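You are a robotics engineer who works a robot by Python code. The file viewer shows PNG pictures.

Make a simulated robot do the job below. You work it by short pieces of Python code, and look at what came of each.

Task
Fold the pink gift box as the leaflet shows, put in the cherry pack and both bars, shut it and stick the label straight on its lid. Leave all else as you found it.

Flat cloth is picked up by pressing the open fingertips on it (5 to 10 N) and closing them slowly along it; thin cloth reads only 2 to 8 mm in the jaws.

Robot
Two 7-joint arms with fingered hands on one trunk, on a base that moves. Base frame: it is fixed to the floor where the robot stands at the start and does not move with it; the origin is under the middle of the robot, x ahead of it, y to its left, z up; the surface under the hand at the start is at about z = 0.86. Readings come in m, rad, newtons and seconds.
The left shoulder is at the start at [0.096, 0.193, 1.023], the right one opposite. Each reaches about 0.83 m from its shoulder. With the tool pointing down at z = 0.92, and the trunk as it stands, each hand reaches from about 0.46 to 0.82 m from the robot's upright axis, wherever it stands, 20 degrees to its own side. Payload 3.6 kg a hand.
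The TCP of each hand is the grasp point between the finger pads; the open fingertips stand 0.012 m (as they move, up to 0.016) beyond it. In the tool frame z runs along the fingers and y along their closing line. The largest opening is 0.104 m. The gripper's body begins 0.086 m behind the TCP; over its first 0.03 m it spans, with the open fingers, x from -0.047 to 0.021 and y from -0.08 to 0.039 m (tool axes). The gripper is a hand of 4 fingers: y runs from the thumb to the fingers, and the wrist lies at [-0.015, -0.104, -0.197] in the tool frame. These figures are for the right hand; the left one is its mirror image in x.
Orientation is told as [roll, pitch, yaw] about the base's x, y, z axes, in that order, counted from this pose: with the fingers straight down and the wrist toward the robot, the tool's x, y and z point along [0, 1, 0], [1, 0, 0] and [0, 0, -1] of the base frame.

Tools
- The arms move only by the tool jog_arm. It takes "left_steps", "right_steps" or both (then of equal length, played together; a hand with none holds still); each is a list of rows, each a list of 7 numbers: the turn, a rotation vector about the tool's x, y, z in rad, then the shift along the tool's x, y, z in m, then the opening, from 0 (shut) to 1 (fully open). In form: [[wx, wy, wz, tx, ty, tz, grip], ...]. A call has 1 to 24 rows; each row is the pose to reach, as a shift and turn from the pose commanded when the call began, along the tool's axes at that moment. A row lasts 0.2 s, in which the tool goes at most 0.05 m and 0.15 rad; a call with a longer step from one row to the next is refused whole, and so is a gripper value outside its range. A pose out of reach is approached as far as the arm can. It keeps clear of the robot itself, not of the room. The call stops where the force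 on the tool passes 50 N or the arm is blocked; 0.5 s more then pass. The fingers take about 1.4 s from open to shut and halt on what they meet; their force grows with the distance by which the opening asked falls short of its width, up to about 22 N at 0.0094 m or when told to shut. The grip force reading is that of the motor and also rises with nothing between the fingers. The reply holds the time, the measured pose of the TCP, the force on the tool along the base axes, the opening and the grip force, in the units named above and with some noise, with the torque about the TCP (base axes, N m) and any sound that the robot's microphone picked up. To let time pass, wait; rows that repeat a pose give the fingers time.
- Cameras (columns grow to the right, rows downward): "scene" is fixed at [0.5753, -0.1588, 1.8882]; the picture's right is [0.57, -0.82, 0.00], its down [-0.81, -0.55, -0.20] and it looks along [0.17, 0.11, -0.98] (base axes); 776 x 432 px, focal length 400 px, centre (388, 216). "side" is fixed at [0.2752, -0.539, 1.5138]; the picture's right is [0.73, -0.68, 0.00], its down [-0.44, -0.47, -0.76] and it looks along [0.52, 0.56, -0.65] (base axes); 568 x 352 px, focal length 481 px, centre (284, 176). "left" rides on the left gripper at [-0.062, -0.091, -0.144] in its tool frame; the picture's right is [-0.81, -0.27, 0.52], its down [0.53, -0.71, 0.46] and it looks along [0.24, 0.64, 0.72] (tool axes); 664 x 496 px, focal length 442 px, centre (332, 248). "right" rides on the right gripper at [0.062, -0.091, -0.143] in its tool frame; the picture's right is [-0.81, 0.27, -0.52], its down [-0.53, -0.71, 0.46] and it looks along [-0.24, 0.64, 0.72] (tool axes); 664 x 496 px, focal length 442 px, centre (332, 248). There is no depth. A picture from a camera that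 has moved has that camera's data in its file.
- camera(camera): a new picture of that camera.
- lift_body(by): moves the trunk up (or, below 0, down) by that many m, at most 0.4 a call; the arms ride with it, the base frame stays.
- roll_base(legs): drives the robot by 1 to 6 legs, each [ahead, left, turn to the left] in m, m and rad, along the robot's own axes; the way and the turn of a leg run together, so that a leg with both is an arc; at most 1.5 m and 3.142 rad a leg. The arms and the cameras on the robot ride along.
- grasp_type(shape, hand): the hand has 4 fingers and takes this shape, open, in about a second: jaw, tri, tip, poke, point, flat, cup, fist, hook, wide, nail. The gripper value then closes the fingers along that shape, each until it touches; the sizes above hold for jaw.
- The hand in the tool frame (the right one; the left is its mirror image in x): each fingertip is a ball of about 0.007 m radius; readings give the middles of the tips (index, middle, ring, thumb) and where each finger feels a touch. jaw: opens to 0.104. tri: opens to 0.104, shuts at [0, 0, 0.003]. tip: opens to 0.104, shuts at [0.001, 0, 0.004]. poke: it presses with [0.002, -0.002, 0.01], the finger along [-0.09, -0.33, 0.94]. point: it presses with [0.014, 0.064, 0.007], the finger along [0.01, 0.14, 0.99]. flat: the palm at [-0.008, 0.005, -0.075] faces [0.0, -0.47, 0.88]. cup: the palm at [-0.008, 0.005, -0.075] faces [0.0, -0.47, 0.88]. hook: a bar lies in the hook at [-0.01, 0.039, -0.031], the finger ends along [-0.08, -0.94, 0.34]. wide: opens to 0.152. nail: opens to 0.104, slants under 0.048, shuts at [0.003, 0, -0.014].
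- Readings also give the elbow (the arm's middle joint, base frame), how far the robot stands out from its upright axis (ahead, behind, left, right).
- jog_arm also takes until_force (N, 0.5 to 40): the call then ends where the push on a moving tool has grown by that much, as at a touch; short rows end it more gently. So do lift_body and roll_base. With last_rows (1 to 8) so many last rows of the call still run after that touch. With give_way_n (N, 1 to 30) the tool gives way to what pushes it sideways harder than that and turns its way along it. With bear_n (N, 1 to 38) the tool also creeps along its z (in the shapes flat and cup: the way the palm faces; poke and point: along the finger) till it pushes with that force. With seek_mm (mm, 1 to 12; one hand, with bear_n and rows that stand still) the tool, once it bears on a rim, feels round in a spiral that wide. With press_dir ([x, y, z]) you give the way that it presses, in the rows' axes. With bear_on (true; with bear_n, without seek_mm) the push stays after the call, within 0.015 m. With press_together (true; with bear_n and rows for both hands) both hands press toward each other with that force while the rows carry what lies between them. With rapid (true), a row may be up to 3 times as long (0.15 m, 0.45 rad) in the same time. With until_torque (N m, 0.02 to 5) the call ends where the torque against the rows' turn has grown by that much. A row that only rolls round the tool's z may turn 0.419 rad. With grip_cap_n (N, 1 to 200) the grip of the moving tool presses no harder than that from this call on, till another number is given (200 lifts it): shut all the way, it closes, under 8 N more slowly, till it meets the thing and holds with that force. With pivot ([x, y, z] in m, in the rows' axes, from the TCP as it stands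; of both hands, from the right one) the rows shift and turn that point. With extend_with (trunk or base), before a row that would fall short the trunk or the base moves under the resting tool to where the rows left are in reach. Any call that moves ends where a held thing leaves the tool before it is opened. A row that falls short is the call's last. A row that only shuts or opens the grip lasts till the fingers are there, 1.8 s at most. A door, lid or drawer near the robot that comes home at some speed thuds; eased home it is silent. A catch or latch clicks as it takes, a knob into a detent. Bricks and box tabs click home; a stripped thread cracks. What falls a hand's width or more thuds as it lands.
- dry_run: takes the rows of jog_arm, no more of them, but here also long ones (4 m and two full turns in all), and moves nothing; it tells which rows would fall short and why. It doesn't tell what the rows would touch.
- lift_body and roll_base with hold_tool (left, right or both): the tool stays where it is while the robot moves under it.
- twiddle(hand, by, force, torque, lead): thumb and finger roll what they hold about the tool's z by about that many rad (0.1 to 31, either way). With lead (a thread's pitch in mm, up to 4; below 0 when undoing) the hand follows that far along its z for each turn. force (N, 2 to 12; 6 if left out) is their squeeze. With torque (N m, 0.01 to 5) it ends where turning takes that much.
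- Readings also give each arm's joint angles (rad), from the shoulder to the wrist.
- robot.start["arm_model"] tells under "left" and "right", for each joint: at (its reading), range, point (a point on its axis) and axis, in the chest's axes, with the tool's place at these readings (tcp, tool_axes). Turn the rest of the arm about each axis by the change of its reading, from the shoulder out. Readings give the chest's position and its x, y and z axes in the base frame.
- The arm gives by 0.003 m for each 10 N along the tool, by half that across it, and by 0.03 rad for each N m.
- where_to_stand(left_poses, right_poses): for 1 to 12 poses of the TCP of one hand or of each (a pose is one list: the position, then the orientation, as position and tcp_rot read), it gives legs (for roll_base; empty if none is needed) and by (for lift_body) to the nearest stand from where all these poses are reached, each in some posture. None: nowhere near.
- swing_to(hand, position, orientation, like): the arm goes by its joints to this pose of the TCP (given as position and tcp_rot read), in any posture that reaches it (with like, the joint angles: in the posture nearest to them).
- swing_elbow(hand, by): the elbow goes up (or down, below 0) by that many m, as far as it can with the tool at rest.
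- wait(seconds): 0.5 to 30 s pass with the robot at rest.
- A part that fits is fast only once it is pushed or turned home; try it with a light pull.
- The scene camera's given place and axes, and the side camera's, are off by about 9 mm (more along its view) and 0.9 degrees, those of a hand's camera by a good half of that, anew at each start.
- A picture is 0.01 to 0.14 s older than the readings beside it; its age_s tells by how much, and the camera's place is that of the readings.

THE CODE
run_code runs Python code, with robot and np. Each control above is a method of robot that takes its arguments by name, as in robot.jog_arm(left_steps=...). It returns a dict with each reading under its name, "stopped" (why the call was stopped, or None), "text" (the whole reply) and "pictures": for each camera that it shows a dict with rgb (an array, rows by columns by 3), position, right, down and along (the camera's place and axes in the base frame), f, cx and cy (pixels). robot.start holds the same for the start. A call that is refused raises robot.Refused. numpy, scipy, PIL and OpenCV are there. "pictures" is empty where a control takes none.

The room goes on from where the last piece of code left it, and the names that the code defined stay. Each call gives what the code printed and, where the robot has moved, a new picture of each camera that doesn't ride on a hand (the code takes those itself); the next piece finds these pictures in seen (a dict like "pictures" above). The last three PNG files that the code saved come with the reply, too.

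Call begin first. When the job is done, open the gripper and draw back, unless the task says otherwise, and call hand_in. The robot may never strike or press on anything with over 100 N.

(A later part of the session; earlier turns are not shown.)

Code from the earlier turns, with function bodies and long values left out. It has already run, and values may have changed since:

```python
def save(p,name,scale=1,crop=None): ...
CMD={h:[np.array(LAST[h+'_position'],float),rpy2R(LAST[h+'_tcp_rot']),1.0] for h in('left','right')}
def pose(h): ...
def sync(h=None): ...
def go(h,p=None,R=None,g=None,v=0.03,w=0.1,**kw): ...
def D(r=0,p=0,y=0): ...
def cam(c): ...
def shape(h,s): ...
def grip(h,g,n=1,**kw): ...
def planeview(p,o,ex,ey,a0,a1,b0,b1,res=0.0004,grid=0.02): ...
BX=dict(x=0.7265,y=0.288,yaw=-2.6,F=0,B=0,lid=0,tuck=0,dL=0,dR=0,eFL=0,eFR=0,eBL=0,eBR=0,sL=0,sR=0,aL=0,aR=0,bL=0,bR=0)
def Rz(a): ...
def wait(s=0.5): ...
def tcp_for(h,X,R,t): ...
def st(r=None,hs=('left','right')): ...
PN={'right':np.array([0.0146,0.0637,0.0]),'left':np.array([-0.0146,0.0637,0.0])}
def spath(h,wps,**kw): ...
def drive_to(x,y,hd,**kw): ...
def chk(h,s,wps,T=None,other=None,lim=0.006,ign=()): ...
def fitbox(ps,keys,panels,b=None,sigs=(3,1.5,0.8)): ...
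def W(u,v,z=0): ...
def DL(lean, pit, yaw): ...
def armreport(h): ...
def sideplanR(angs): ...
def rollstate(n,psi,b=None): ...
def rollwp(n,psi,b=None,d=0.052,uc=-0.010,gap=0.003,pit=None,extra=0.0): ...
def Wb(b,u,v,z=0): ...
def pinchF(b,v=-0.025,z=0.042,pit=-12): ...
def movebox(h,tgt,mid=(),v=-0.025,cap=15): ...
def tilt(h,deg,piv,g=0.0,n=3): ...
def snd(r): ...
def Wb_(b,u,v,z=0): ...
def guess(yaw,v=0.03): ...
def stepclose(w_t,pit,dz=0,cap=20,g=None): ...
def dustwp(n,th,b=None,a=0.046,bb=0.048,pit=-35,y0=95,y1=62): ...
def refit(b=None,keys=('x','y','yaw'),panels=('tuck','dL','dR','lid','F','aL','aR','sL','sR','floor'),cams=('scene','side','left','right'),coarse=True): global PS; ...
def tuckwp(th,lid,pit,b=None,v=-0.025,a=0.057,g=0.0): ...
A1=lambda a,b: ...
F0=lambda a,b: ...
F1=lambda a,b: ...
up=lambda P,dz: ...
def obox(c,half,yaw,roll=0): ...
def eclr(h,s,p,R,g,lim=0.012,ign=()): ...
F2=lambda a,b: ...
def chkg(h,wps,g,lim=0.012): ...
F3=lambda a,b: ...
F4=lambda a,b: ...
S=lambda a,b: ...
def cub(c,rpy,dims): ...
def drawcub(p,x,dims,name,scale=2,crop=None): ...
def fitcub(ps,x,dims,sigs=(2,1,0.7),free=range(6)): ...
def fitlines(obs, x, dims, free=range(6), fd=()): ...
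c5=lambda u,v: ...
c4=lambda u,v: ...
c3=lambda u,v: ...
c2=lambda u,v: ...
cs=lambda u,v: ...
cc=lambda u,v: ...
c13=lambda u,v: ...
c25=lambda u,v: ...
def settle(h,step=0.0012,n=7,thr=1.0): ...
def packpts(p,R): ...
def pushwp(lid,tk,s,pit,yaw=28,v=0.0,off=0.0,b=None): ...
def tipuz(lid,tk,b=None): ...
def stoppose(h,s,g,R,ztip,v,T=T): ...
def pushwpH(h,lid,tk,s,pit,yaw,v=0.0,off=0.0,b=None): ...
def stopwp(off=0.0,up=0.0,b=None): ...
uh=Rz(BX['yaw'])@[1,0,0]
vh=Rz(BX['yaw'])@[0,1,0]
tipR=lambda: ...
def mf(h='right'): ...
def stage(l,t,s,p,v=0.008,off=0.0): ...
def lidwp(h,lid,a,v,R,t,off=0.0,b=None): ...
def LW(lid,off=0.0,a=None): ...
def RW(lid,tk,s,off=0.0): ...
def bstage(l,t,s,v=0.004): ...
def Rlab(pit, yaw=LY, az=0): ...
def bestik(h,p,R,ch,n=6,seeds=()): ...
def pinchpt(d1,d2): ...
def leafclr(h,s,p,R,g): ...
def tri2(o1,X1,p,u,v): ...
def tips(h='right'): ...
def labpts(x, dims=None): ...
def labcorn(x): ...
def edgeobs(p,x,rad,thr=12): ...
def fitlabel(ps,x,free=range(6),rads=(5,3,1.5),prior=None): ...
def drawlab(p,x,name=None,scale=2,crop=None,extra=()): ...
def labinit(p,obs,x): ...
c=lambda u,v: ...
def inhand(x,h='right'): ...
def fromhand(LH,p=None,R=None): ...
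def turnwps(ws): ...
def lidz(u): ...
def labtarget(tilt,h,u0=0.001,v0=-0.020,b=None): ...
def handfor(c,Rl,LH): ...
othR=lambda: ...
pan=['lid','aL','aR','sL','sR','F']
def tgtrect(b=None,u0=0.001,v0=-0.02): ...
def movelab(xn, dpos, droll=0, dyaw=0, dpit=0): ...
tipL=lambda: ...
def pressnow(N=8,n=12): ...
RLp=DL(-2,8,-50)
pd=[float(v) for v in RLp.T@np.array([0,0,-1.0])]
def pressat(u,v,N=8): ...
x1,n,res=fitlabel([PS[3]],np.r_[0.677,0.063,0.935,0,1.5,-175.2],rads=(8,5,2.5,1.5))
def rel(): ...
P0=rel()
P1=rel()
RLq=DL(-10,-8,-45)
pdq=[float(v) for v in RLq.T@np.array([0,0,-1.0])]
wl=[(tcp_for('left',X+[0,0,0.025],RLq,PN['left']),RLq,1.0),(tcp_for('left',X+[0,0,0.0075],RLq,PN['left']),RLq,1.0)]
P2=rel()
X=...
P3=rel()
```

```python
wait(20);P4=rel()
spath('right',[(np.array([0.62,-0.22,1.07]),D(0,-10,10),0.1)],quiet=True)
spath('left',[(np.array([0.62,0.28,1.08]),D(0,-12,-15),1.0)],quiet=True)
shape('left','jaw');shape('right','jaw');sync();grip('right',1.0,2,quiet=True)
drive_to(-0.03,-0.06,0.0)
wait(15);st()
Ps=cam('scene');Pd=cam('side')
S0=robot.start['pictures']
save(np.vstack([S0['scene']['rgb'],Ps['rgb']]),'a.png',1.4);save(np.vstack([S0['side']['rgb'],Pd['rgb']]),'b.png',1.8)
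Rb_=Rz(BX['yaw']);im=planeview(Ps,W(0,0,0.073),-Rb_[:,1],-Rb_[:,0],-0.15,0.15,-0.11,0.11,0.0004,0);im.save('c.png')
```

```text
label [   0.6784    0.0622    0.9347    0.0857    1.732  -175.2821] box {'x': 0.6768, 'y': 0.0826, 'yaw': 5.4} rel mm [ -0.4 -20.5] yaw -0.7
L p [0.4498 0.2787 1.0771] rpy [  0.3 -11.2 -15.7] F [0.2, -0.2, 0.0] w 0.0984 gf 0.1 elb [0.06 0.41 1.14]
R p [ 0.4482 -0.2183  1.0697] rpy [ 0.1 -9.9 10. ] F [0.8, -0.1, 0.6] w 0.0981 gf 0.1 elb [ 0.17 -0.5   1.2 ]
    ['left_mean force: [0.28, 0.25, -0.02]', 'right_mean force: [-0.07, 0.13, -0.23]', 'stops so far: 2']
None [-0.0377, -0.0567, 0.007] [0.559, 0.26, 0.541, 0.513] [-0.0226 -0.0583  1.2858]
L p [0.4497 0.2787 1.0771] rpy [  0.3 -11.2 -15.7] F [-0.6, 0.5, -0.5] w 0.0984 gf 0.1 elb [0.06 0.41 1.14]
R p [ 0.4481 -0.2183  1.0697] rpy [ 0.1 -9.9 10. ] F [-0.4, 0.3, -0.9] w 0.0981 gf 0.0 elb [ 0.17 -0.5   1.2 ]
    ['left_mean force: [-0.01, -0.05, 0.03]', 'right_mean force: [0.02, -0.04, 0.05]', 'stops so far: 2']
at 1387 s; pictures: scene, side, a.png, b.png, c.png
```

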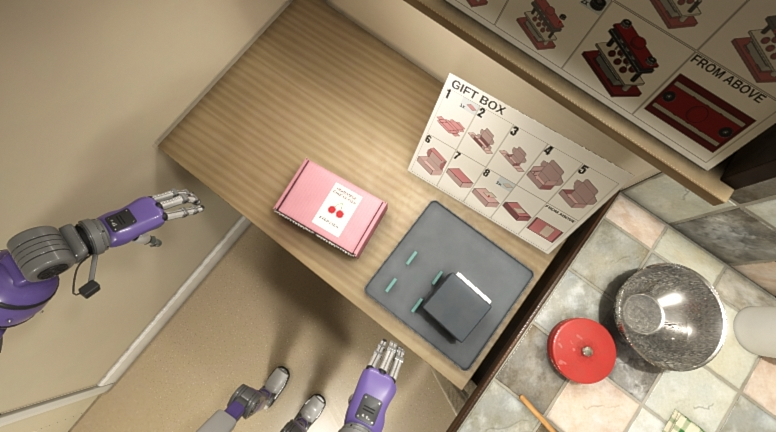

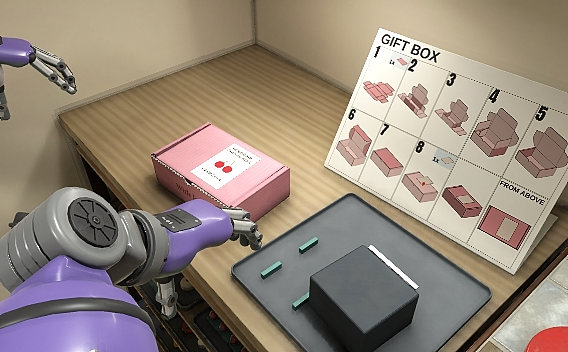

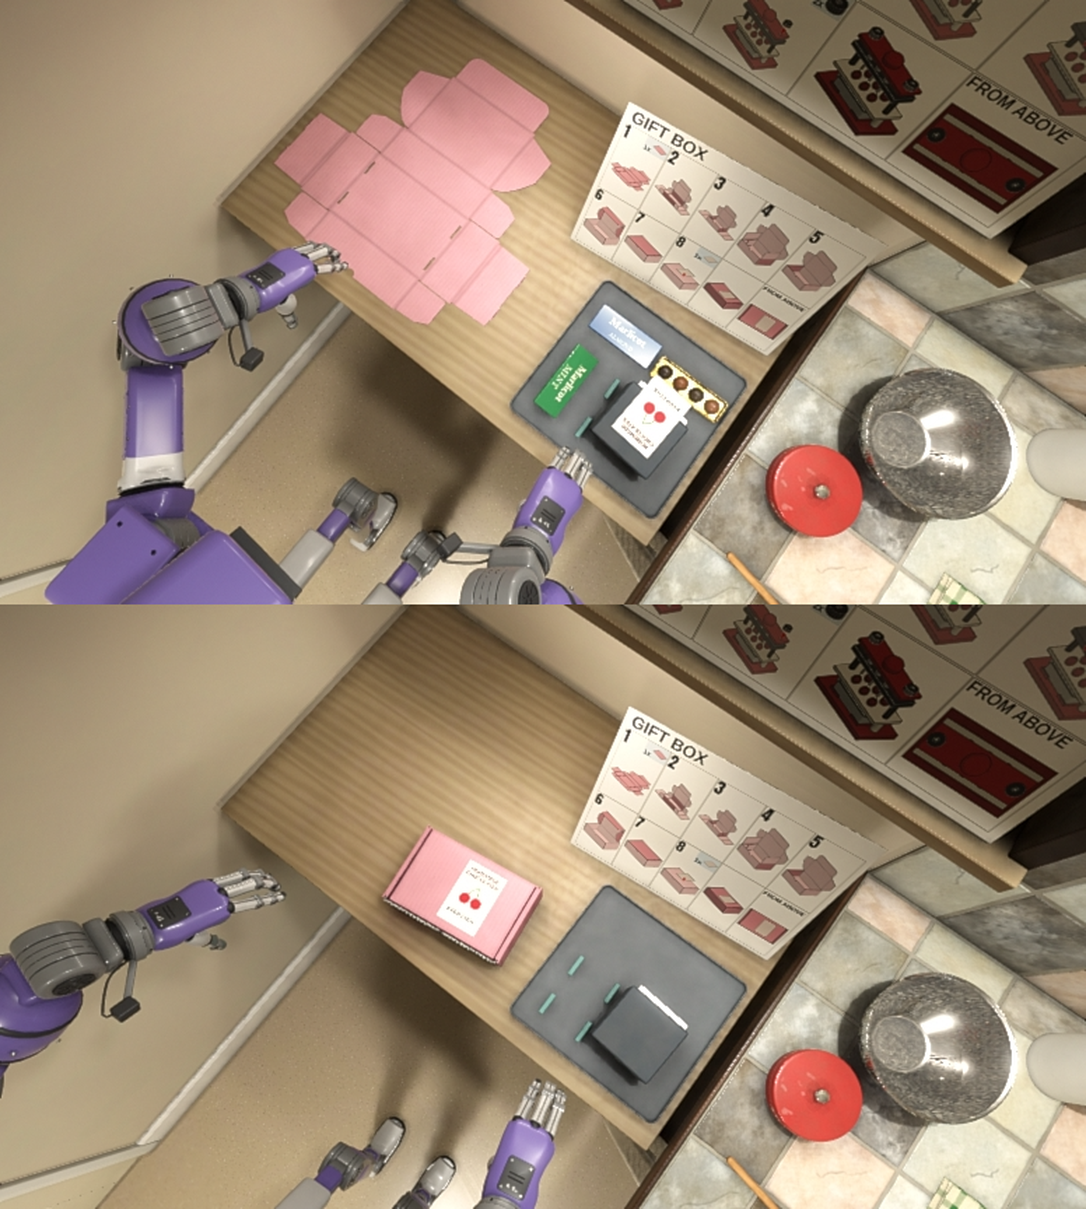

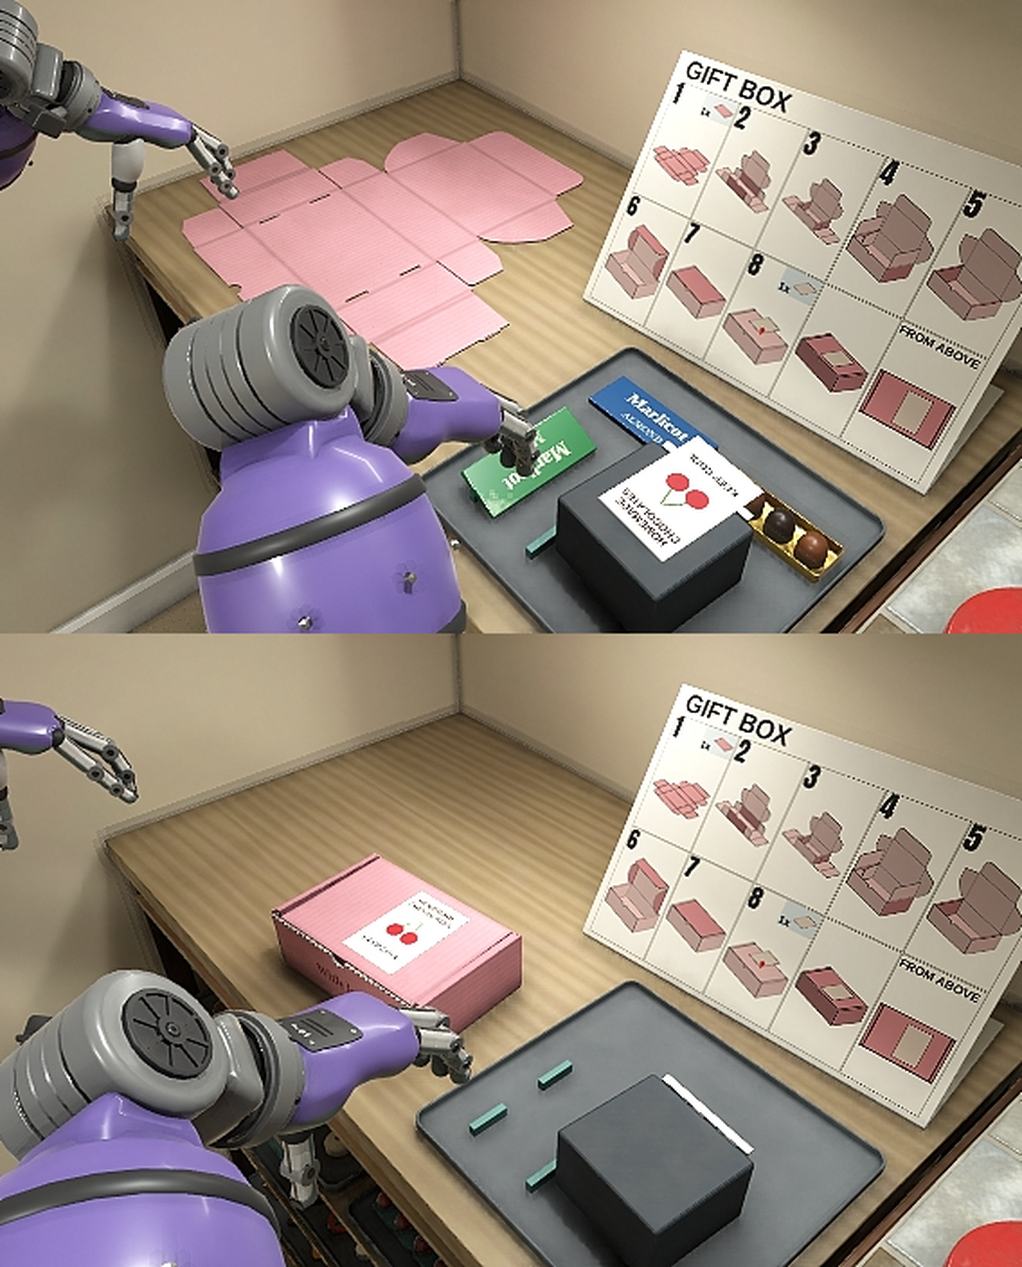

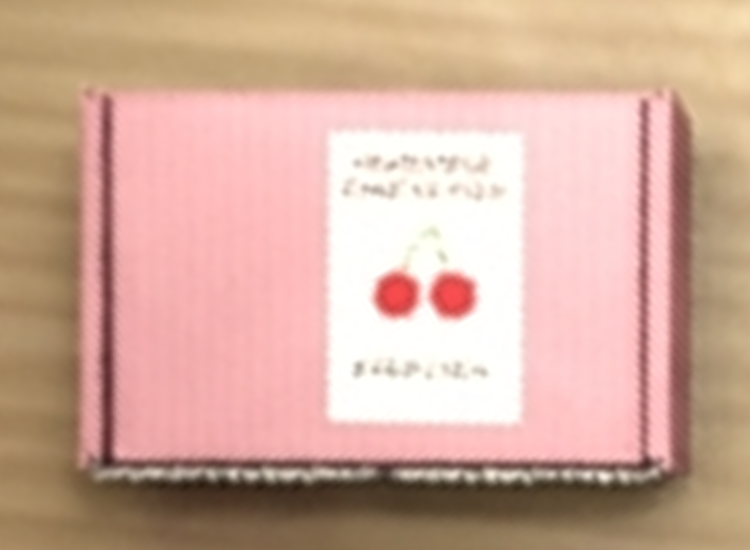

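Request:
hand_in()

```text
Handed in.
```

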